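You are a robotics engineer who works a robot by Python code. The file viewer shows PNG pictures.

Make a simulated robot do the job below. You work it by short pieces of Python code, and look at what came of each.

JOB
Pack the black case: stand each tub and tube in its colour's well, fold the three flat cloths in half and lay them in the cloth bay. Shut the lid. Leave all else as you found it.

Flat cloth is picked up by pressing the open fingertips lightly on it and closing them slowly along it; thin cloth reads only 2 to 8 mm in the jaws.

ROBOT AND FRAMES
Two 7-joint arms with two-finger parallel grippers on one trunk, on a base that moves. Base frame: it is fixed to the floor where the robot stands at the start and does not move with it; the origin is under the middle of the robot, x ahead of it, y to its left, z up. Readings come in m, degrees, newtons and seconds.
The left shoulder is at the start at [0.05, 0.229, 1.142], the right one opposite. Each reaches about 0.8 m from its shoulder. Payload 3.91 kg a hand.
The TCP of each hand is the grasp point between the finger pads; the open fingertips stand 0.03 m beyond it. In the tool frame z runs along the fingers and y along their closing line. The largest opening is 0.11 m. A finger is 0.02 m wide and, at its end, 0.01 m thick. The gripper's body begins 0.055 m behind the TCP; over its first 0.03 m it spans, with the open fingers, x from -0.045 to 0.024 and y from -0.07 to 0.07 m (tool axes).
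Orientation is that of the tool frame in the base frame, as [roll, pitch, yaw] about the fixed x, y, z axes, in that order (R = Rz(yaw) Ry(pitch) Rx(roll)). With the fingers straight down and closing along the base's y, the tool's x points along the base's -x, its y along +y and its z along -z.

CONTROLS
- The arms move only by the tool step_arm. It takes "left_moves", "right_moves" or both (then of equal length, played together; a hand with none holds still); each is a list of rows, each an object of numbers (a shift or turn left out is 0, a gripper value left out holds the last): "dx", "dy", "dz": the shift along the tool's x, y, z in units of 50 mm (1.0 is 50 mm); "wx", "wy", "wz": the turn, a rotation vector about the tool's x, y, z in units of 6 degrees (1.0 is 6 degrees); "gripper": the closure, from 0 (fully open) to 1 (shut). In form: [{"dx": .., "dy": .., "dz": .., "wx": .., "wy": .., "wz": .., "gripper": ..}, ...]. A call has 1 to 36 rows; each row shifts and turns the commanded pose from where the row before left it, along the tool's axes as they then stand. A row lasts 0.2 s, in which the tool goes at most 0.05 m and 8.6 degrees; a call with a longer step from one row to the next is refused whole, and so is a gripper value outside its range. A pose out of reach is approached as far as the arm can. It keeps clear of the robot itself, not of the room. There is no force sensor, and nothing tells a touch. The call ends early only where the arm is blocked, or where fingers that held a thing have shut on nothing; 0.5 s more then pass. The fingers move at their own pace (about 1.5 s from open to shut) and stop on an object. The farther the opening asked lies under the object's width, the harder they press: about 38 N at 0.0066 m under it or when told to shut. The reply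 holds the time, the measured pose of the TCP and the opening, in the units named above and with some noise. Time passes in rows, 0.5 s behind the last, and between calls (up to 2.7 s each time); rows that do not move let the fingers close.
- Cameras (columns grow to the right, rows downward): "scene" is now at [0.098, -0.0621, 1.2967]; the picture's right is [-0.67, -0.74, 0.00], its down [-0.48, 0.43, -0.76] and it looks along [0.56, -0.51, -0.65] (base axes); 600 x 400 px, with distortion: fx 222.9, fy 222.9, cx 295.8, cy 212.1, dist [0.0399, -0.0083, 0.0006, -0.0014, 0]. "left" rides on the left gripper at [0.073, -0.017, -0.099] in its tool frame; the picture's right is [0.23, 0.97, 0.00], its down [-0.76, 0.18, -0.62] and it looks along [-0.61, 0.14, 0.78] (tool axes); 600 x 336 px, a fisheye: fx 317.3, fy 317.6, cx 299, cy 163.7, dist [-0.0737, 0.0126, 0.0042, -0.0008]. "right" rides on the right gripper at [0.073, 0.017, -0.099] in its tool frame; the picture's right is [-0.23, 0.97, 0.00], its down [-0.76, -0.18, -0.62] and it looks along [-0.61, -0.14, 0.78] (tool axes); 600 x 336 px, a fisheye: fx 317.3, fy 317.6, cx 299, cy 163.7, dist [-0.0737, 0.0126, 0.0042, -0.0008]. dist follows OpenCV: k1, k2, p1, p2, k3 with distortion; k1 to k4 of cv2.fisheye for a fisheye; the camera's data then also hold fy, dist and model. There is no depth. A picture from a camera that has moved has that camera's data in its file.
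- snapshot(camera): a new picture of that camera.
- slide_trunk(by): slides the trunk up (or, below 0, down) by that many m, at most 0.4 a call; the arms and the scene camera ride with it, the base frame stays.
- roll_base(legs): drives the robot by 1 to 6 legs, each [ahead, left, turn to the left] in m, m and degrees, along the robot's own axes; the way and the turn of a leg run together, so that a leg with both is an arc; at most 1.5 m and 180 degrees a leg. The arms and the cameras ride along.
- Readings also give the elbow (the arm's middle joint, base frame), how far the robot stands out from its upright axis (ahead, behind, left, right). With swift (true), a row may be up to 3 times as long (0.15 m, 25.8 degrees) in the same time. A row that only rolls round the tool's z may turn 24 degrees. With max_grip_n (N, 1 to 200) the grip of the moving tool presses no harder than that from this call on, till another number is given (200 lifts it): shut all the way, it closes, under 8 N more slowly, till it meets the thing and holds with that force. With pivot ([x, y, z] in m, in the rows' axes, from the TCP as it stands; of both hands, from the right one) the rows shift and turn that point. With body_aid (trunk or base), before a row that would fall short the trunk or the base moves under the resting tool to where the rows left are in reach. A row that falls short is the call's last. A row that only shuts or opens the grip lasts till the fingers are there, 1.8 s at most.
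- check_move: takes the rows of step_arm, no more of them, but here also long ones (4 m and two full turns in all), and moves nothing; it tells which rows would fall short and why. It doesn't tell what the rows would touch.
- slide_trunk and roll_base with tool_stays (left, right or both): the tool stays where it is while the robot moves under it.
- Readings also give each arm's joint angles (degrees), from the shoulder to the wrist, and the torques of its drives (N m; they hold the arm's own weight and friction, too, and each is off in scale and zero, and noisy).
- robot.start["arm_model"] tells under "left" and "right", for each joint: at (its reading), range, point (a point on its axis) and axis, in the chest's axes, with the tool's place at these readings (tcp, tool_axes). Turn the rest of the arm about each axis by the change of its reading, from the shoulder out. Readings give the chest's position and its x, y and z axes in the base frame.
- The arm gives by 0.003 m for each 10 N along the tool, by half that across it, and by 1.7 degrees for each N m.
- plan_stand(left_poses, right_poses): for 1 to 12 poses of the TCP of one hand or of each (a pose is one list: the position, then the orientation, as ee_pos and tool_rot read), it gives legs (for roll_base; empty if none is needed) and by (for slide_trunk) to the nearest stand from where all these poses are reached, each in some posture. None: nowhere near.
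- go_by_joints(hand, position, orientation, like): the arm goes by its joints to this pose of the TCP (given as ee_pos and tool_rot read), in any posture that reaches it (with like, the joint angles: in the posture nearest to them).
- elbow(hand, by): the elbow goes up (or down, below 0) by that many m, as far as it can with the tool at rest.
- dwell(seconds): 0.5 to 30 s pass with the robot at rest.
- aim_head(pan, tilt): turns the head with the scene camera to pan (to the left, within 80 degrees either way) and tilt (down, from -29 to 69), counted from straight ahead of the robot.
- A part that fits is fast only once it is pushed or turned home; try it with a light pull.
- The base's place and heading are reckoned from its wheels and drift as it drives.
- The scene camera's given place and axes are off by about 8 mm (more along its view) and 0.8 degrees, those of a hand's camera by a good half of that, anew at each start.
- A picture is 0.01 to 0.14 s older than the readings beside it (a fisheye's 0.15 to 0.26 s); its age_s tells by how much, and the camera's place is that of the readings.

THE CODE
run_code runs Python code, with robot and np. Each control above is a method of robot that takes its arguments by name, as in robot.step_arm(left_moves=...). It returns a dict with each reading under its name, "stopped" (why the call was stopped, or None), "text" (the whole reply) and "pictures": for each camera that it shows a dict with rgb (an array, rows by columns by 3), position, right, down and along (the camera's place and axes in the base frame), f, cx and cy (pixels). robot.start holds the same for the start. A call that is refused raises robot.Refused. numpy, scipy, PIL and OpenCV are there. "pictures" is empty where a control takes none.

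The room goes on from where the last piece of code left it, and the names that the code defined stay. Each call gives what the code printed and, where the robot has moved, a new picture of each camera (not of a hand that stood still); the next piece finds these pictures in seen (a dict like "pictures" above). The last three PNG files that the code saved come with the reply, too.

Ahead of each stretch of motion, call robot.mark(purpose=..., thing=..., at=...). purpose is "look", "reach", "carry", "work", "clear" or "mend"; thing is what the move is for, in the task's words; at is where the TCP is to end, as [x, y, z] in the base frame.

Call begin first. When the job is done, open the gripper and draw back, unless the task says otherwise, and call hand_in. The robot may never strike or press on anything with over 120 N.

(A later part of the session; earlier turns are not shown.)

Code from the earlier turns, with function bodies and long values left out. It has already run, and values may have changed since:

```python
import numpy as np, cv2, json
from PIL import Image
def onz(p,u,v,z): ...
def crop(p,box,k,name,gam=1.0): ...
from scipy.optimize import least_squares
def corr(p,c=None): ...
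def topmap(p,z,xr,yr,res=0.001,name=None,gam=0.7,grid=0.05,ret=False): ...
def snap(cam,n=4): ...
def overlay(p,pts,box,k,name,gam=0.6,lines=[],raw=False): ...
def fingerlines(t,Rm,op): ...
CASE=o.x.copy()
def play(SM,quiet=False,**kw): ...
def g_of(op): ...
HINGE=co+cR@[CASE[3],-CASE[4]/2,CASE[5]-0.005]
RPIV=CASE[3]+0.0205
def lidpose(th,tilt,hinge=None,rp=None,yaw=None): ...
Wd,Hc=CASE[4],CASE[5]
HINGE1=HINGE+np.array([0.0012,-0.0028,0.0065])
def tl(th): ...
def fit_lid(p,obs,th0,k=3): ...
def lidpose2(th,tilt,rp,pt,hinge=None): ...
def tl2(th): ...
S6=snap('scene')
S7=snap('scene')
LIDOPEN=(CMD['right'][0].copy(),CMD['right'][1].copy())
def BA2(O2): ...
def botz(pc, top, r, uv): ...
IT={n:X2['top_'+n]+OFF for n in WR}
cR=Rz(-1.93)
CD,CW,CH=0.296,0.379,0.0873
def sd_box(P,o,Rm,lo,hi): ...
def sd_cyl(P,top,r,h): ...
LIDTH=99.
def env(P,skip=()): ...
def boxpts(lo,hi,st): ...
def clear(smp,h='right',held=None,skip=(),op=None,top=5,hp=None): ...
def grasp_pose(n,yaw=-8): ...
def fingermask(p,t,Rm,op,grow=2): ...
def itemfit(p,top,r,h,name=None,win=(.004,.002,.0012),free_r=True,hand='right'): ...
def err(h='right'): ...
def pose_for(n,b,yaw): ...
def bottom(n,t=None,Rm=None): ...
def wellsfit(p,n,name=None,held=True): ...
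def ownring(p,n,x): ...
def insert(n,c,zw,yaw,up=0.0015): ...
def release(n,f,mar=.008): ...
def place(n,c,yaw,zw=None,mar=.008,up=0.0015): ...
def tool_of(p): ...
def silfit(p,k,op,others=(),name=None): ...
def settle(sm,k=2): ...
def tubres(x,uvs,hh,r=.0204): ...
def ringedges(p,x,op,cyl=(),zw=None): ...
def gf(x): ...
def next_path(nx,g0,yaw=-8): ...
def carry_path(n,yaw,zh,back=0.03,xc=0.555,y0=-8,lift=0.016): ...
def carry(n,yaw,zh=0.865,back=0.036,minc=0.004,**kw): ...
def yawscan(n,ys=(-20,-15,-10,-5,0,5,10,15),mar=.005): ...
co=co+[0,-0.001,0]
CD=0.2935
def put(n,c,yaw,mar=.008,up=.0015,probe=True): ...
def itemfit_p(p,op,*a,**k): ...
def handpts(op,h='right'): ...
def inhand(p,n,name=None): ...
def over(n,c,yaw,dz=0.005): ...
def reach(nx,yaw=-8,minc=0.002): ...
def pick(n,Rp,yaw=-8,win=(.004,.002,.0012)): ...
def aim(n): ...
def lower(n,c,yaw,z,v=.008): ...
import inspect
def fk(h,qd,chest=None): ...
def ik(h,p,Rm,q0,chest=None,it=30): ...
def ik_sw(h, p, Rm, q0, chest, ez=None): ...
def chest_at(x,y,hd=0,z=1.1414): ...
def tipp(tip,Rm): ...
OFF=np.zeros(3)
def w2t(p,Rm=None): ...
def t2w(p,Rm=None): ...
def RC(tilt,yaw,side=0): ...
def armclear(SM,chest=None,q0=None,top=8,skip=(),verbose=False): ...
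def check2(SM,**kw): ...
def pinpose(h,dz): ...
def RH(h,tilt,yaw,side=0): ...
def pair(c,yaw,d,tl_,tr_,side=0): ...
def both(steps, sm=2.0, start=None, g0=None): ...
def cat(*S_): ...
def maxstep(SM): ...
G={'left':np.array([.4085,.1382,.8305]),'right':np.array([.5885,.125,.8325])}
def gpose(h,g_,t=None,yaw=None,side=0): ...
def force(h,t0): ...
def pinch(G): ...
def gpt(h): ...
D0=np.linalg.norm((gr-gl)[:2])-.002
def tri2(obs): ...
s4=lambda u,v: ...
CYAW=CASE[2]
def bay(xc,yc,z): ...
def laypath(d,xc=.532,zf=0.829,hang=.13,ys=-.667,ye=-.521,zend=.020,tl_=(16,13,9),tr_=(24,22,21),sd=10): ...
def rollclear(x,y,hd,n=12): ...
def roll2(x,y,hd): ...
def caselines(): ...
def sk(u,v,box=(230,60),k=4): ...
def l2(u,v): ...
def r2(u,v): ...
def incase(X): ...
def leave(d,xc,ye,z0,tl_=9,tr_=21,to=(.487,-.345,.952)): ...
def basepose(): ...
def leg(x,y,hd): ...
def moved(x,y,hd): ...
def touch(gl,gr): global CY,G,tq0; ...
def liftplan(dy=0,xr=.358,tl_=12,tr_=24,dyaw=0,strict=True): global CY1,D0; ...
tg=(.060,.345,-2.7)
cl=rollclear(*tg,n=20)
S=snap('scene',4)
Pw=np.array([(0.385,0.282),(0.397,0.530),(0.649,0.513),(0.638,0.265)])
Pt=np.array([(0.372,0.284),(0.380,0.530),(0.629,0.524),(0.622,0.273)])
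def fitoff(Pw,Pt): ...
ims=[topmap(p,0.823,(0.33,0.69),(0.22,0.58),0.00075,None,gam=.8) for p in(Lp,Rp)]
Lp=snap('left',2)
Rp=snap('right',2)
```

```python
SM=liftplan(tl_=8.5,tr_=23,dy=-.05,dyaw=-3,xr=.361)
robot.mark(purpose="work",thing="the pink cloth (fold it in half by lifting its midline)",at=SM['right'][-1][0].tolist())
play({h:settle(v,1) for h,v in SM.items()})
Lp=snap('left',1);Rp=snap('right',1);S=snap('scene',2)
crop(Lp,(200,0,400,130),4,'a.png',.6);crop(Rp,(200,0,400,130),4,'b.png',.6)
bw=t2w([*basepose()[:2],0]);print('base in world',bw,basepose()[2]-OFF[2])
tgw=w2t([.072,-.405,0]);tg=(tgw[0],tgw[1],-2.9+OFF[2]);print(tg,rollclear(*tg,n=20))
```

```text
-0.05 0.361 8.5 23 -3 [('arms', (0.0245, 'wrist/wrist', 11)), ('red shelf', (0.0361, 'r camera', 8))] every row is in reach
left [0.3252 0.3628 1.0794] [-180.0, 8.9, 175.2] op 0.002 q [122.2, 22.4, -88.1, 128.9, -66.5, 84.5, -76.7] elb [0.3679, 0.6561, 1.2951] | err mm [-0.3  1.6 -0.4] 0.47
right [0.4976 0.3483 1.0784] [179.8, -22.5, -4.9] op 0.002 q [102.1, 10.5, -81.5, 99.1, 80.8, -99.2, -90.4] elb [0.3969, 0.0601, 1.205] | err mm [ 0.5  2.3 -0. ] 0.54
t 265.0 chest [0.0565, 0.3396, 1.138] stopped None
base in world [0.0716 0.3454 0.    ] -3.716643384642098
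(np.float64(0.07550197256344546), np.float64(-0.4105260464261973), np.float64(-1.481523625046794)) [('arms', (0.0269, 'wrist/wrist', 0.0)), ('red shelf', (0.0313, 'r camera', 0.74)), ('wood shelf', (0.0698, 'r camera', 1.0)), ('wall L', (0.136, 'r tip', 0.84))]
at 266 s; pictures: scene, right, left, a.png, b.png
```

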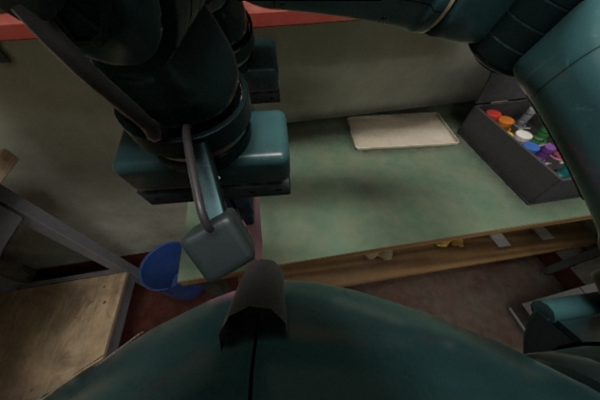

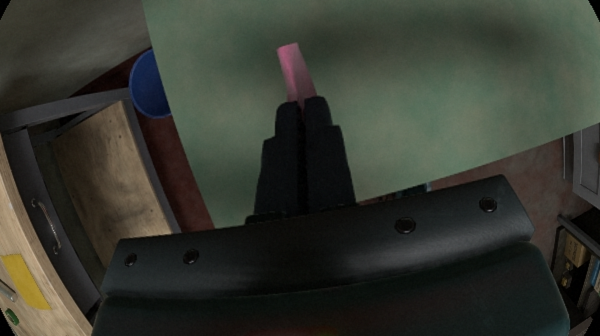

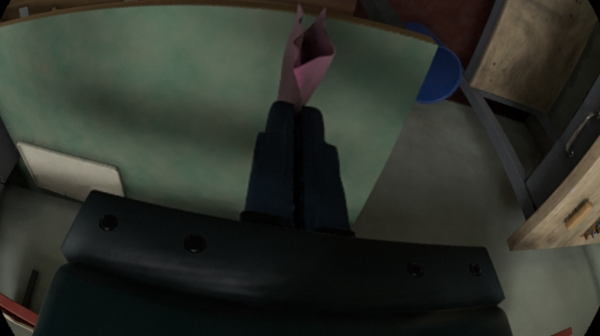

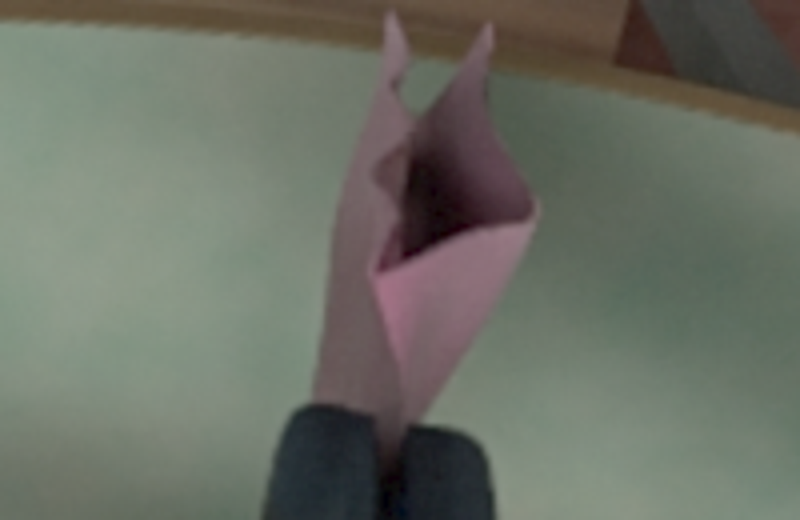

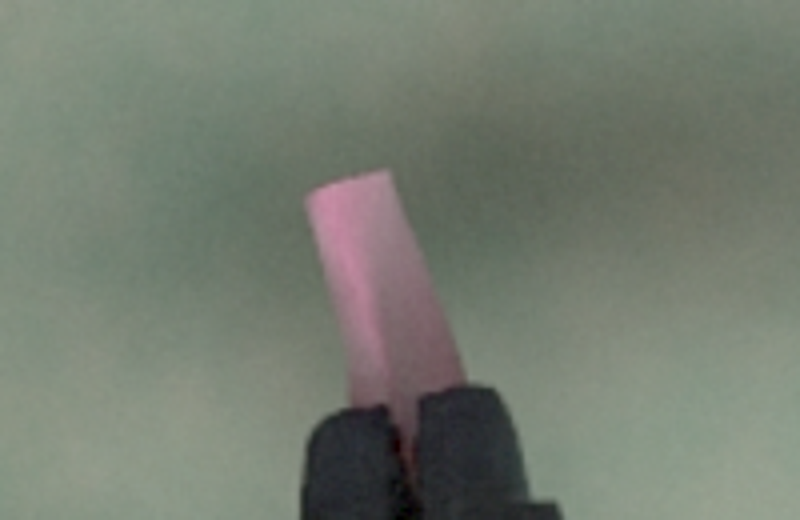

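```python
tg=(.073,-.405,-2.5);cl=rollclear(*tg,n=20);print(cl);assert cl[0][1][0]>.02
robot.mark(purpose="carry",thing="the pink cloth",at=pair(bay(.533,-.523,.858),CYAW,D0,9,21,3)['right'][0].tolist())
rd=roll2(*tg);print(basepose())
Lp=snap('left',1);Rp=snap('right',1);S=snap('scene',2)
overlay(Rp,[],(150,0,600,260),3,'b.png',.55,caselines());overlay(Lp,[],(0,0,400,260),3,'c.png',.55,caselines())
```

```text
[('arms', (0.0269, 'wrist/wrist', 0.0)), ('red shelf', (0.033, 'r camera', 0.74)), ('wood shelf', (0.072, 'r camera', 1.0)), ('wall L', (0.136, 'r tip', 0.84))]
[0.0477, -0.7433, -0.2]
took 7.600000000000023 base [0.0774, -0.4076, -1.7] stopped None [0.49, 0.3, 0.38, 0.32]
left [ 0.3451 -0.3791  1.079 ] [180.0, 8.9, 175.8] op 0.002 q [122.2, 22.4, -88.1, 128.9, -66.5, 84.5, -76.7] elb [0.3851, -0.085, 1.295] | err mm [-0.3  1.6 -0.4] 0.47
right [ 0.5176 -0.3922  1.0783] [179.8, -22.5, -4.4] op 0.002 q [102.0, 10.5, -81.5, 99.2, 80.7, -99.2, -90.3] elb [0.419, -0.682, 1.2051] | err mm [ 0.5  2.3 -0. ] 0.54
t 272.6 chest [0.0766, -0.4048, 1.1377] stopped None
[ 0.0766 -0.4048 -1.7536]
at 273 s; pictures: scene, right, left, b.png, c.png
```

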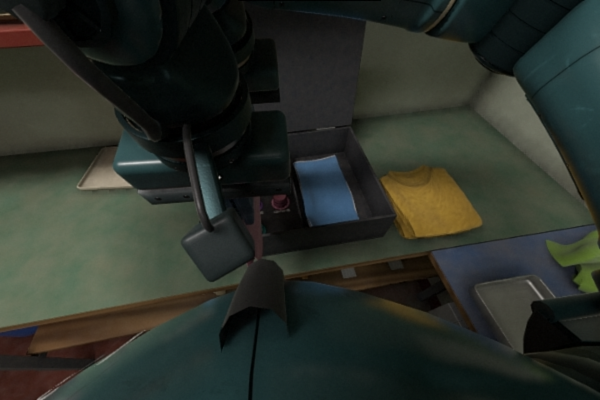

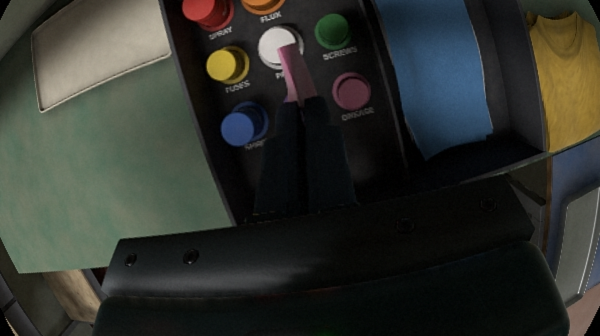

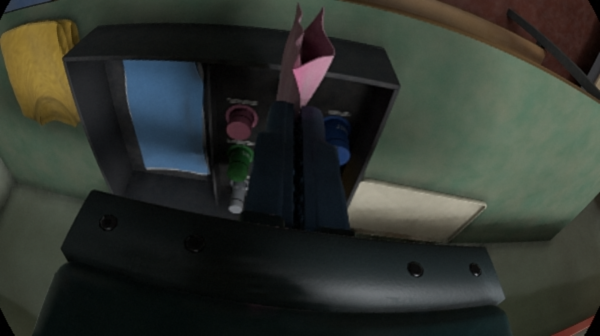

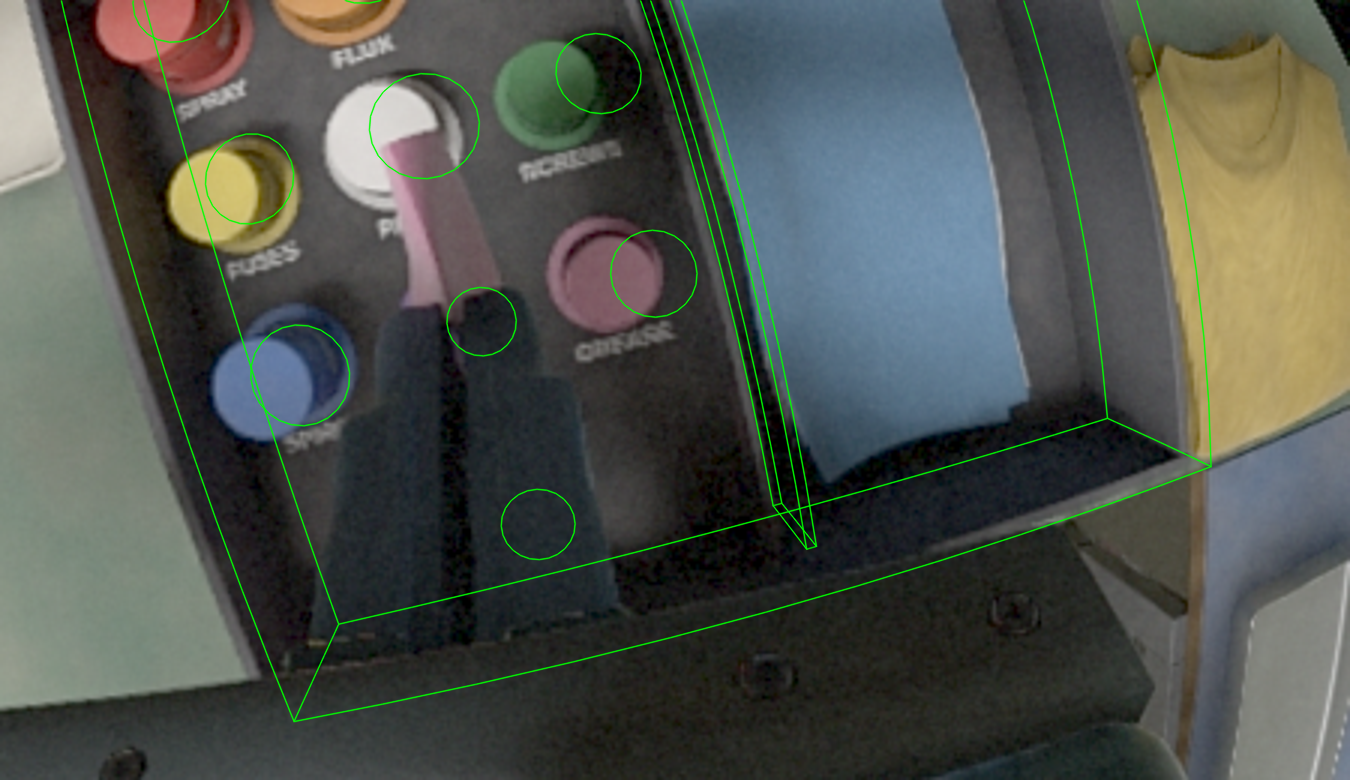

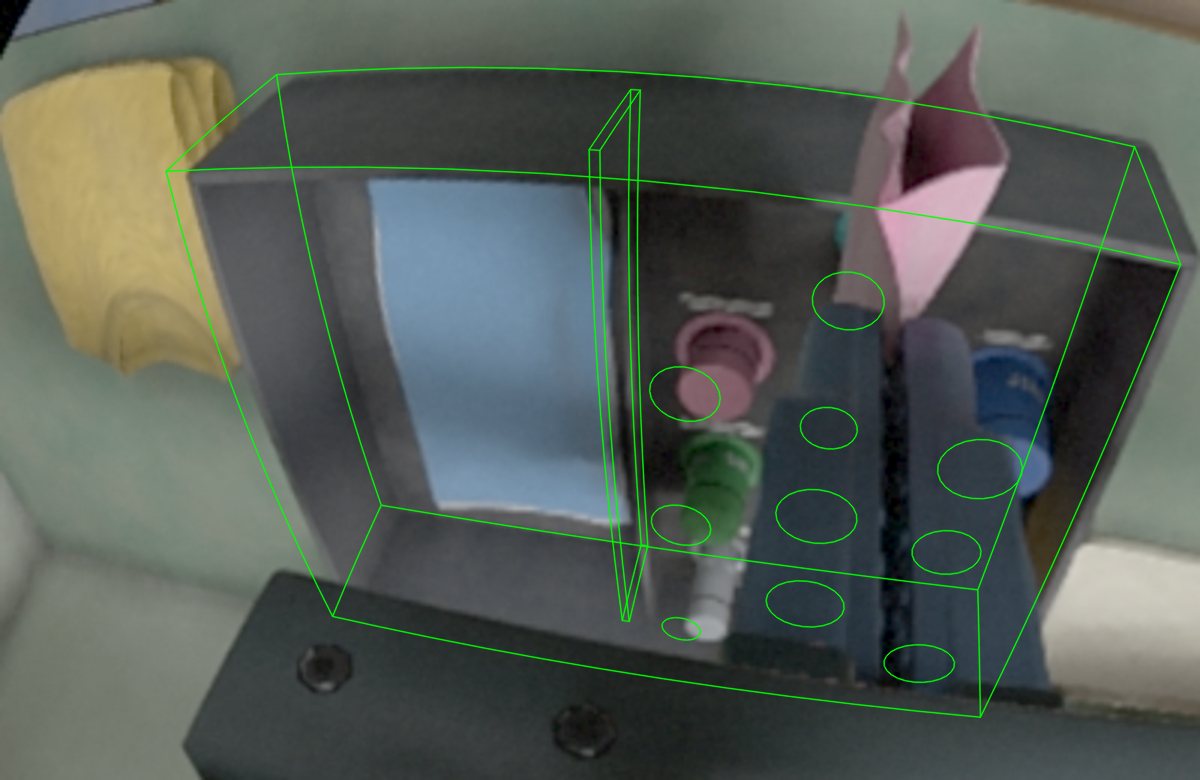

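```python
Rc=corr(Rp);Lc=corr(Lp)
Pw=[];Pt=[]
for k,u,v in[('green',556,82),('pink',609,275),('blue',262,388),('yellow',214,197),('white',382,133)]:
    Pw.append(IT[k][:2]);Pt.append(onz(Rc,150+(u+.5)/3-.5,(v+.5)/3-.5,IT[k][2])[:2])
for c,cam,u,v in[((0,-CW,CH),Rc,450+1198,461),((0,-CW,CH),Lc,190,176),((0,0,CH),Lc,1198,258)]:
    X=co+cR@np.array(c);Pw.append(X[:2]);Pt.append(onz(cam,(u+.5)/3-.5,(v+.5)/3-.5,X[2])[:2])
fitoff(Pw,Pt)
print('base in world',t2w([*basepose()[:2],0]),basepose()[2]-OFF[2])
overlay(S,[],(230,100,450,280),5,'a.png',.55,caselines())
LP=dict(xc=.534,ys=-.651,ye=-.525,sd=10,hang=.126,zf=.832,zend=.022,tl_=(15,12,9))
d=D0-.001;A,B,C=laypath(d,**LP);xc=.534
C=[(pair(bay(xc,-.642,.951),CYAW,d,12,22,10),1.5),(pair(bay(xc,-.615,.938),CYAW,d,11,22,9),1.8),(pair(bay(xc,-.578,.909),CYAW,d,10,21,8),2.4),(pair(bay(xc,-.546,.878),CYAW,d,9,21,5),2.6),(pair(bay(xc,-.523,.858),CYAW,d,9,21,3),2.5)]
SMa=both(A+B,sm=2);SMc=both(C,start=SMa,sm=1.5)
cl,qs=armclear(cat(SMa,SMc),top=6);print(cl);ck=check2(cat(SMa,SMc));print(ck,maxstep(SMa))
```

```text
OFF [0.0106 0.0193 2.5106] [ 0.5 -0.4 -2.4 -2.4 -1.1 -1.   0.6  0.2 -2.  -0.5  0.8  2.5  2.  -3.6  1.5  5.2]
base in world [ 0.0728 -0.4035  0.    ] -4.264183898203559
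[('arms', (0.0083, 'body/forearm', 11)), ('wall F', (0.0189, 'l body', 30)), ('divider', (0.0193, 'r shank', 30)), ('lid', (0.0196, 'r camera', 30)), ('bench', (0.021, 'r tip', 30)), ('green', (0.0251, 'r body', 30))]
every row is in reach {'left': (np.float64(0.031), np.float64(1.7)), 'right': (np.float64(0.0297), np.float64(1.09))}
at 273 s; pictures: scene, a.png
```

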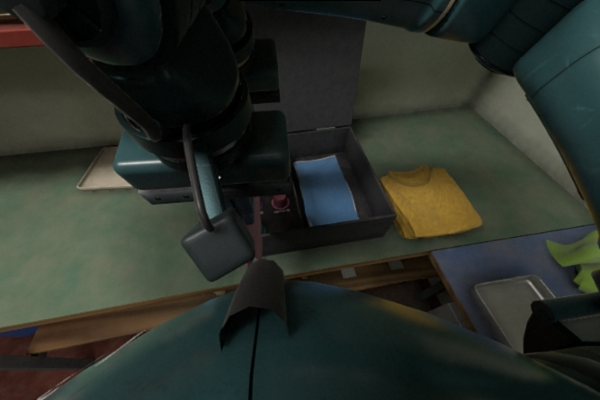

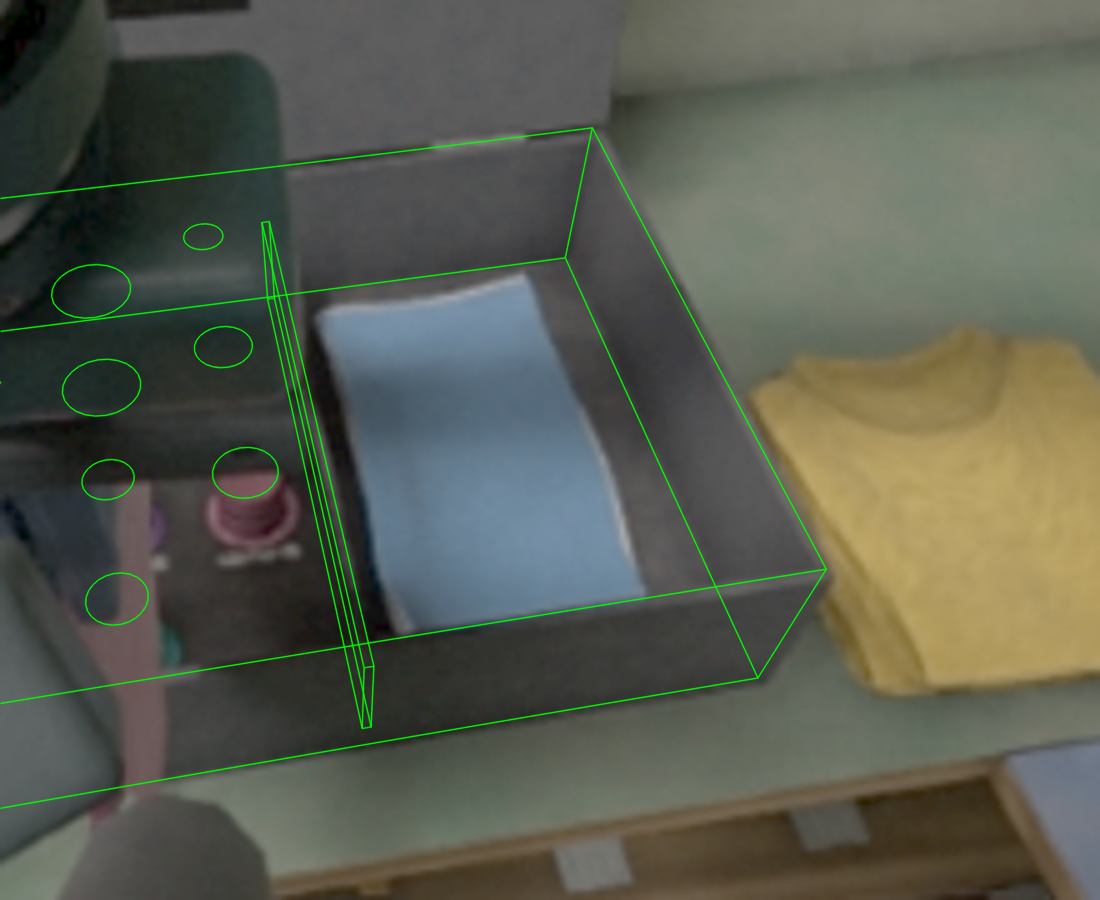

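```python
OFF[:2]+=(-.001,-.001)
LP.update(tl_=(17,14,9),tr_=(23,21.5,21));A,B,C_=laypath(d,**LP)
C[0]=(pair(bay(xc,-.642,.951),CYAW,d,13,21.5,10),1.5)
SMa=both(A+B,sm=2);SMc=both(C,start=SMa,sm=1.5)
cl,qs=armclear(cat(SMa,SMc),top=8);print(cl);ck=check2(cat(SMa,SMc));print(ck,maxstep(SMa))
assert ck.startswith('every') and cl[0][1][0]>.011
play({h:settle(v,1) for h,v in SMa.items()})
Lp=snap('left',1);Rp=snap('right',1);S=snap('scene',2)
overlay(S,[],(230,60,450,320),4,'a.png',.55,[]);overlay(Rp,[],(0,0,600,336),2,'b.png',.55,caselines());overlay(Lp,[],(0,0,600,336),2,'c.png',.55,caselines())
```

```text
[('arms', (0.0137, 'body/forearm', 12)), ('divider', (0.0183, 'r shank', 30)), ('lid', (0.0186, 'r camera', 30)), ('wall F', (0.0196, 'l body', 30)), ('bench', (0.021, 'r tip', 30)), ('green', (0.0251, 'r body', 30)), ('foam', (0.0279, 'r tip', 30)), ('wood shelf', (0.0287, 'r camera', 6))]
every row is in reach {'left': (np.float64(0.031), np.float64(2.11)), 'right': (np.float64(0.0296), np.float64(1.09))}
left [ 0.453  -0.6291  0.9818] [-169.6, 14.1, -176.7] op 0.002 q [107.1, -18.3, -101.1, 77.5, -86.2, 69.9, -79.7] elb [0.4059, -0.302, 1.2191] | err mm [1.3 1.4 0.7] 0.39
right [ 0.6251 -0.6273  0.9796] [169.2, -20.6, 4.7] op 0.002 q [92.2, 40.1, -89.9, 95.6, 69.2, -86.3, -128.5] elb [0.364, -0.827, 1.1471] | err mm [-0.2  1.6 -0.7] 0.59
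t 277.3 chest [0.0767, -0.405, 1.1374] stopped None
at 277 s; pictures: scene, right, left, a.png, b.png, c.png
```

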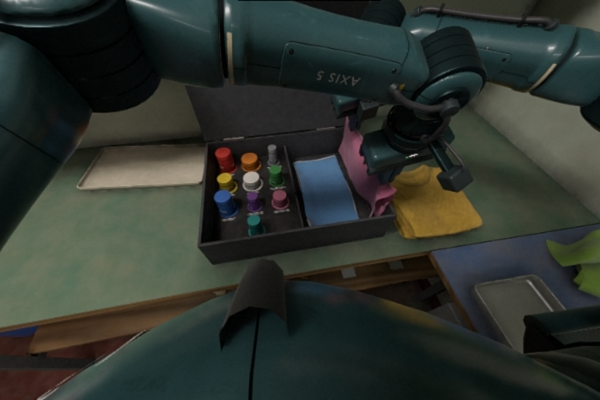

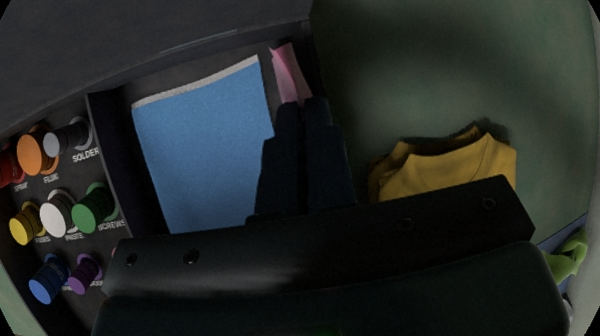

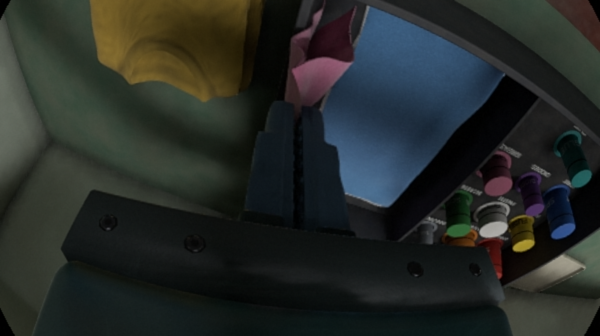

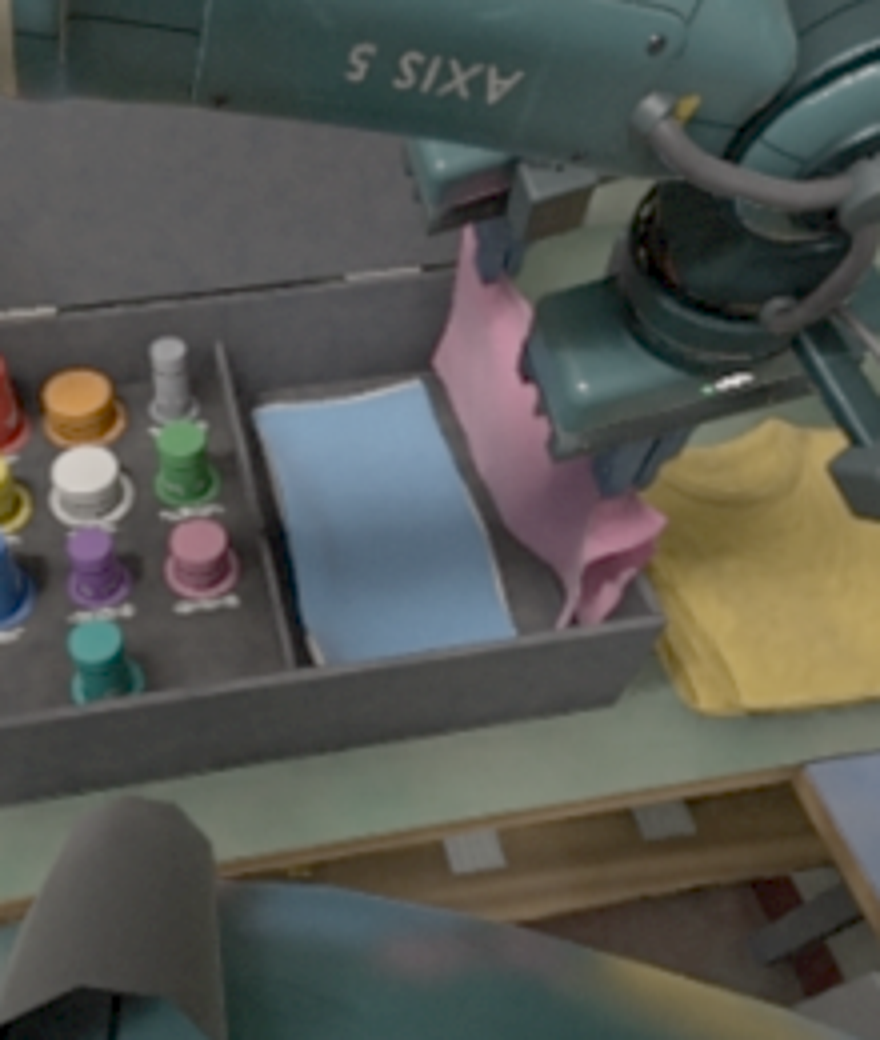

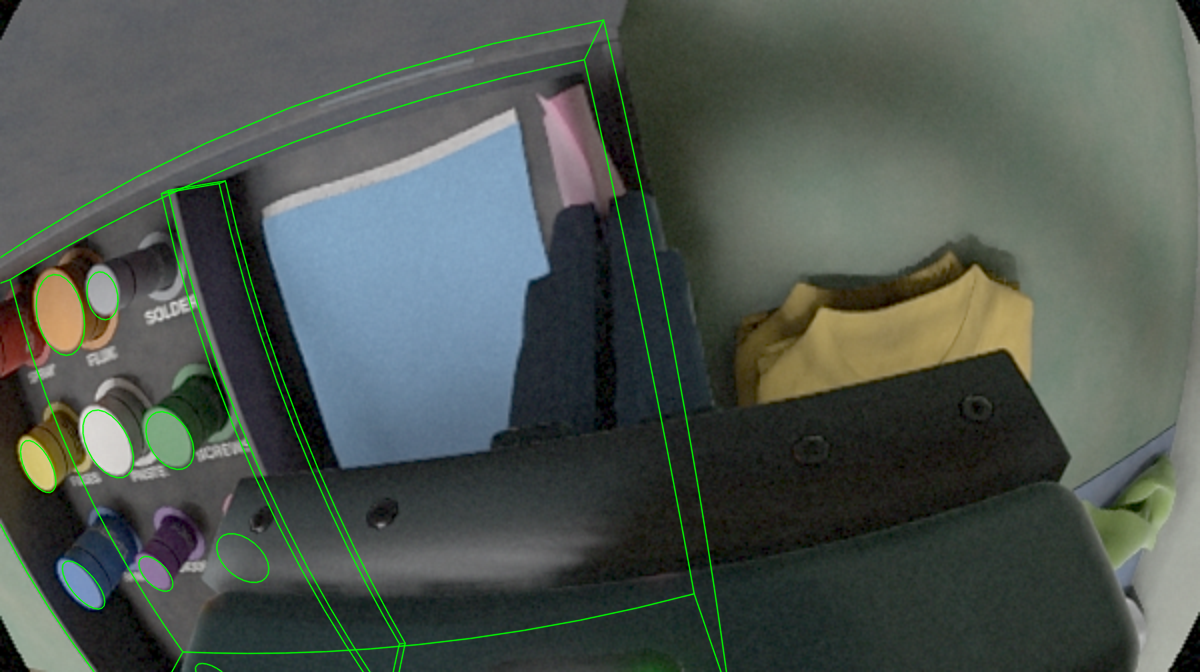

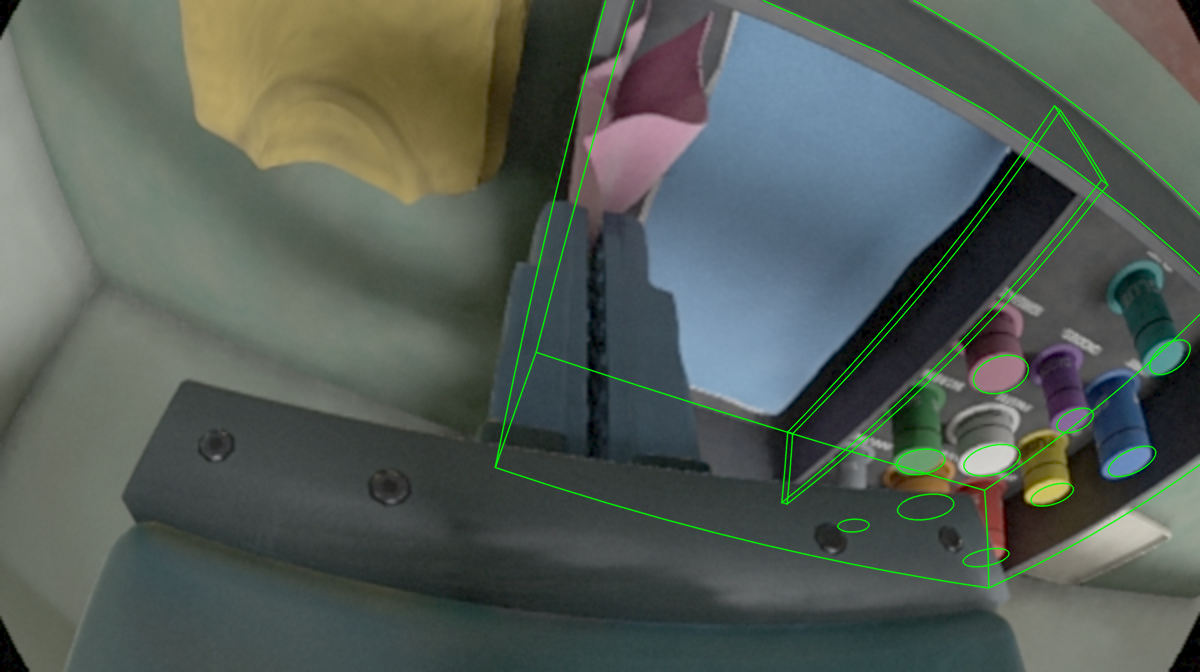

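```python
Sc,Lc,Rc=corr(S),corr(Lp),corr(Rp)
X,e=tri2([sk(433,364),r2(538,95)]);print(X,e,incase(X));assert .832<X[2]<.846
xc=.532
C=[(pair(bay(xc,-.644,.951),CYAW,d,13,21.5,10),1.5),(pair(bay(xc,-.617,.937),CYAW,d,11,21.5,9),1.8),(pair(bay(xc,-.579,.908),CYAW,d,10,21,8),2.4),(pair(bay(xc,-.547,.878),CYAW,d,9,21,5),2.6),(pair(bay(xc,-.524,.858),CYAW,d,9,21,3),2.5)]
SMc=both(C,sm=1.5);cl,qs=armclear(SMc,top=4);ck=check2(SMc);print(cl,ck);assert ck.startswith('every')
play({h:settle(v,1) for h,v in SMc.items()})
Lp=snap('left',2);Rp=snap('right',2)
overlay(Rp,[],(0,0,600,336),2,'b.png',.55,[]);overlay(Lp,[],(0,0,600,336),2,'c.png',.55,[])
```

```text
[ 0.6826 -0.624   0.8403] [array([-0.2, -0. ]), array([0.6, 0.1])] [ 0.28   -0.3561  0.0167]
[('arms', (0.0174, 'body/forearm', 0)), ('wall F', (0.0177, 'l body', 12)), ('divider', (0.0203, 'r shank', 12)), ('bench', (0.021, 'r tip', 12))] every row is in reach
left [ 0.451  -0.5043  0.8779] [-177.1, 9.1, -178.9] op 0.002 q [101.0, -3.0, -113.6, 96.9, -91.6, 63.9, -77.2] elb [0.4369, -0.2218, 1.1888] | err mm [0.8 1.6 0.2] 0.19
right [ 0.6217 -0.5021  0.8754] [176.5, -20.3, 1.8] op 0.002 q [80.4, 23.6, -92.1, 88.0, 61.4, -77.7, -114.6] elb [0.4039, -0.7498, 1.089] | err mm [-0.5  2.1 -1.2] 0.72
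t 280.4 chest [0.0767, -0.4049, 1.1381] stopped None
at 281 s; pictures: scene, right, left, b.png, c.png
```

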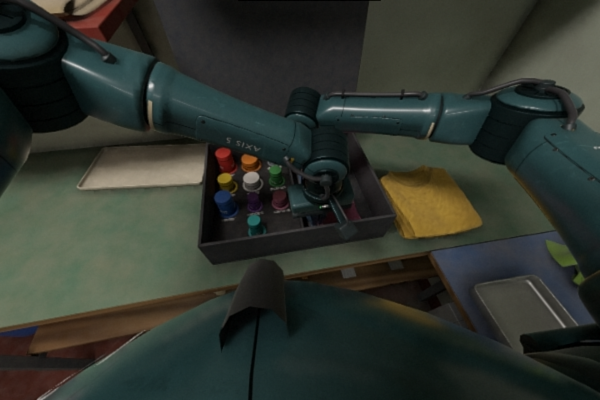

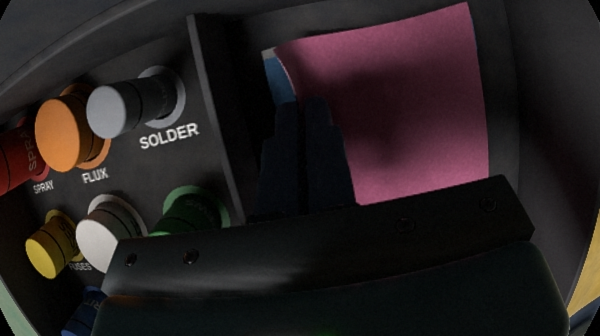

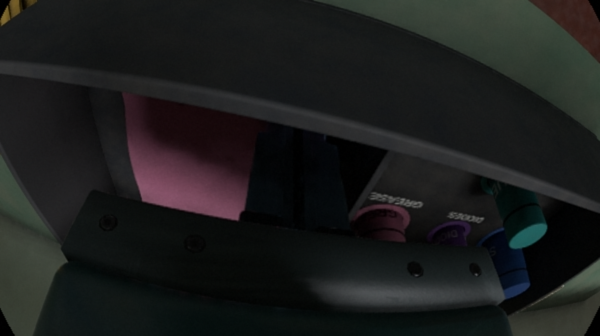

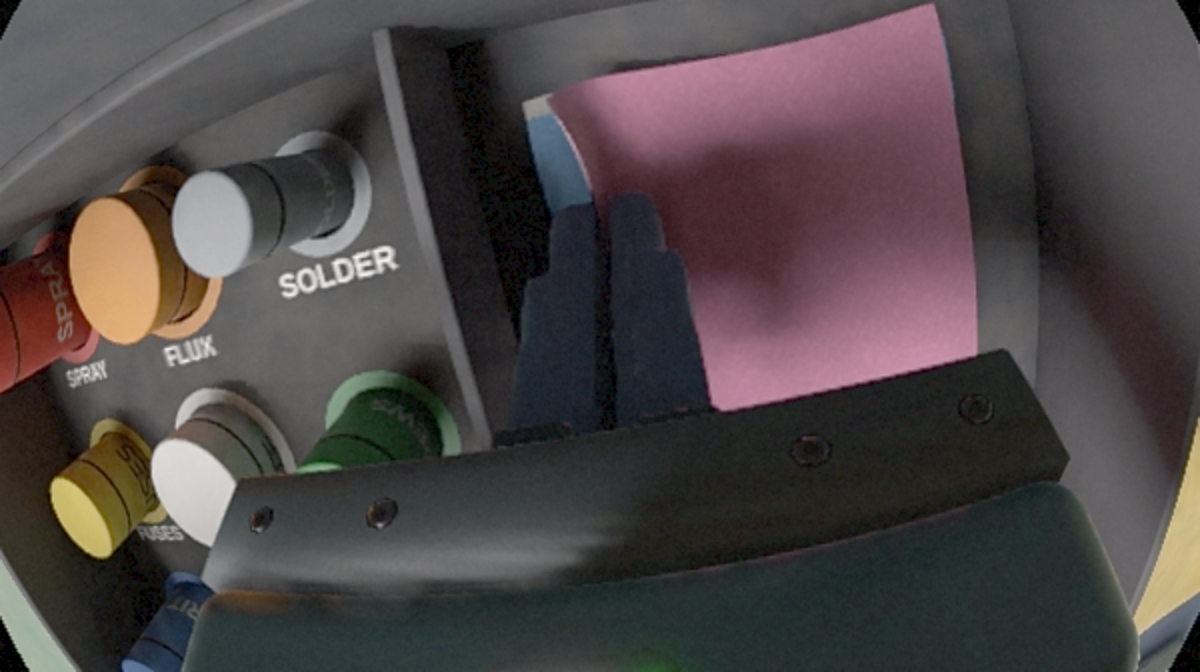

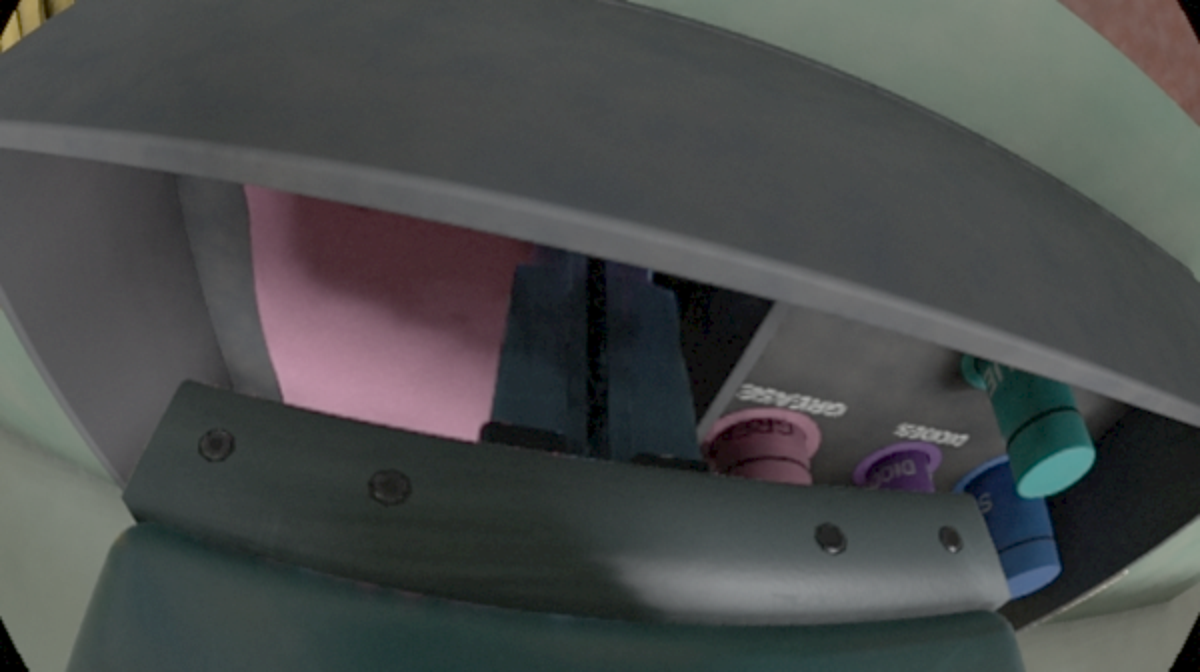

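```python
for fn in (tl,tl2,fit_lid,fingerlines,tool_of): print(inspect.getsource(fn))
print('HINGE',HINGE,'HINGE1',HINGE1,'RPIV',RPIV,'LIDTH',LIDTH,'CASE',CASE,'Wd',Wd,'Hc',Hc,'LIDOPEN',LIDOPEN)
print('hinge now',co+cR@[CD,-CW/2,CH+.003])
for th,a in[(0,lidpose(0,80,HINGE1,.317)),(44,lidpose2(44,94.6,.3225,(.002,0,.0125))),(85,lidpose2(85,109,.327,(-.0005,0,.0086))),(99,lidpose2(99,109,.327,(-.0005,0,.0086)))]: print(th,a[0])
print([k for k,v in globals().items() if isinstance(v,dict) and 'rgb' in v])
```

```text
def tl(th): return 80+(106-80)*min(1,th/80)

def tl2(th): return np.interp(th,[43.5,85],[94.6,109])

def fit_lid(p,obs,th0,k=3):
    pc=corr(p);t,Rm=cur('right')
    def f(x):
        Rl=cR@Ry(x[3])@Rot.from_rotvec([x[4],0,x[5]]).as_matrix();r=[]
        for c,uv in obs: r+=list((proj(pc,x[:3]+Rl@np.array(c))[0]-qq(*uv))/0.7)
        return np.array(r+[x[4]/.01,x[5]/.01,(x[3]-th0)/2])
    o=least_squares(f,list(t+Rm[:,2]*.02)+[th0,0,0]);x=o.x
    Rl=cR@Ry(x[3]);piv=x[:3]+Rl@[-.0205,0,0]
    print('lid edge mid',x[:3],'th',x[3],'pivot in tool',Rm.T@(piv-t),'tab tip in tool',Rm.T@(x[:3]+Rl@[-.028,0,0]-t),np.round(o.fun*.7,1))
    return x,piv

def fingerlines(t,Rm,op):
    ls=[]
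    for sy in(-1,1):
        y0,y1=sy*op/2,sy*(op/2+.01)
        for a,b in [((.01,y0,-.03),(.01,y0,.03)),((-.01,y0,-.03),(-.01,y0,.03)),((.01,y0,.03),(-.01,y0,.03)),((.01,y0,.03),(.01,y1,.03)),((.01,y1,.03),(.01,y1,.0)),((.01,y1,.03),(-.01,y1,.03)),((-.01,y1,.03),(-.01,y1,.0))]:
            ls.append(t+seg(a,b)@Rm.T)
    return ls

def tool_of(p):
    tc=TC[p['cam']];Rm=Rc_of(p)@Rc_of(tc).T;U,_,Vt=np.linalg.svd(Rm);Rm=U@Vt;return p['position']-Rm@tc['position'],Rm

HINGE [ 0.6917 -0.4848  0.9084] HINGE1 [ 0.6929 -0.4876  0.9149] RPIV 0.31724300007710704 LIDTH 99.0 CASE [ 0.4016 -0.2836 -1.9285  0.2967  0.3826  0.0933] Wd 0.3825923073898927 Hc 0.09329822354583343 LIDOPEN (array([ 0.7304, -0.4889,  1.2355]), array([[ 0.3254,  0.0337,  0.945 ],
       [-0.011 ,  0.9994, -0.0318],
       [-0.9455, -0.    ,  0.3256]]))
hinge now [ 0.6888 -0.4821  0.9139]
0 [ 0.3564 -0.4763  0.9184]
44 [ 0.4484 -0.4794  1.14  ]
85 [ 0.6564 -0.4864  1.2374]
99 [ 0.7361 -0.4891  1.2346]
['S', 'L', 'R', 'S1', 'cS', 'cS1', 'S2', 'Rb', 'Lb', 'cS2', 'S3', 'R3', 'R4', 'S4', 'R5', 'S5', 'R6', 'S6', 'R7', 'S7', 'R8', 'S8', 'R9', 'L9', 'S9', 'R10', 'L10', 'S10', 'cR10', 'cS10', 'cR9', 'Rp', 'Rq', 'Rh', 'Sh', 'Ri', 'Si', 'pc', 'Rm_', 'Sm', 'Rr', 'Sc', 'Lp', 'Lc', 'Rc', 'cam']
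at 281 s; pictures: none, as the robot has not moved
```

```python
ims=[]
for nm in['R3','R4','R5','R6','R7','R8']:
    p=globals()[nm];p=dict(p);p.setdefault('cam','right');t,Rm=tool_of(p);print(nm,np.round(t,4),np.round(np.degrees(np.arctan2(Rm[0,2],-Rm[2,2])),1))
    ims.append(((p['rgb']/255.)**.55*255).astype(np.uint8))
Image.fromarray(np.vstack([np.hstack(ims[:2]),np.hstack(ims[2:4]),np.hstack(ims[4:])])).save('a.png')
for nm in['R9','R10']:
    p=globals()[nm];t,Rm=tool_of(p);print(nm,np.round(t,4),np.round(np.degrees(np.arctan2(Rm[0,2],-Rm[2,2])),1))
crop(S6,(200,60,500,330),4,'b.png',.6);crop(S7,(200,60,500,330),4,'c.png',.6)
```

```text
R3 [ 0.3213 -0.4713  0.918 ] 79.9
R4 [ 0.357  -0.4746  0.9187] 79.9
R5 [ 0.4468 -0.477   1.1387] 94.4
R6 [ 0.6527 -0.4832  1.2382] 108.9
R7 [ 0.7324 -0.4864  1.235 ] 108.7
R8 [ 0.7313 -0.4893  1.2358] 109.2
R9 [ 0.3762 -0.4398  1.075 ] 39.9
R10 [ 0.4608 -0.3995  1.0751] 40.0
at 281 s; pictures: a.png, b.png, c.png
```

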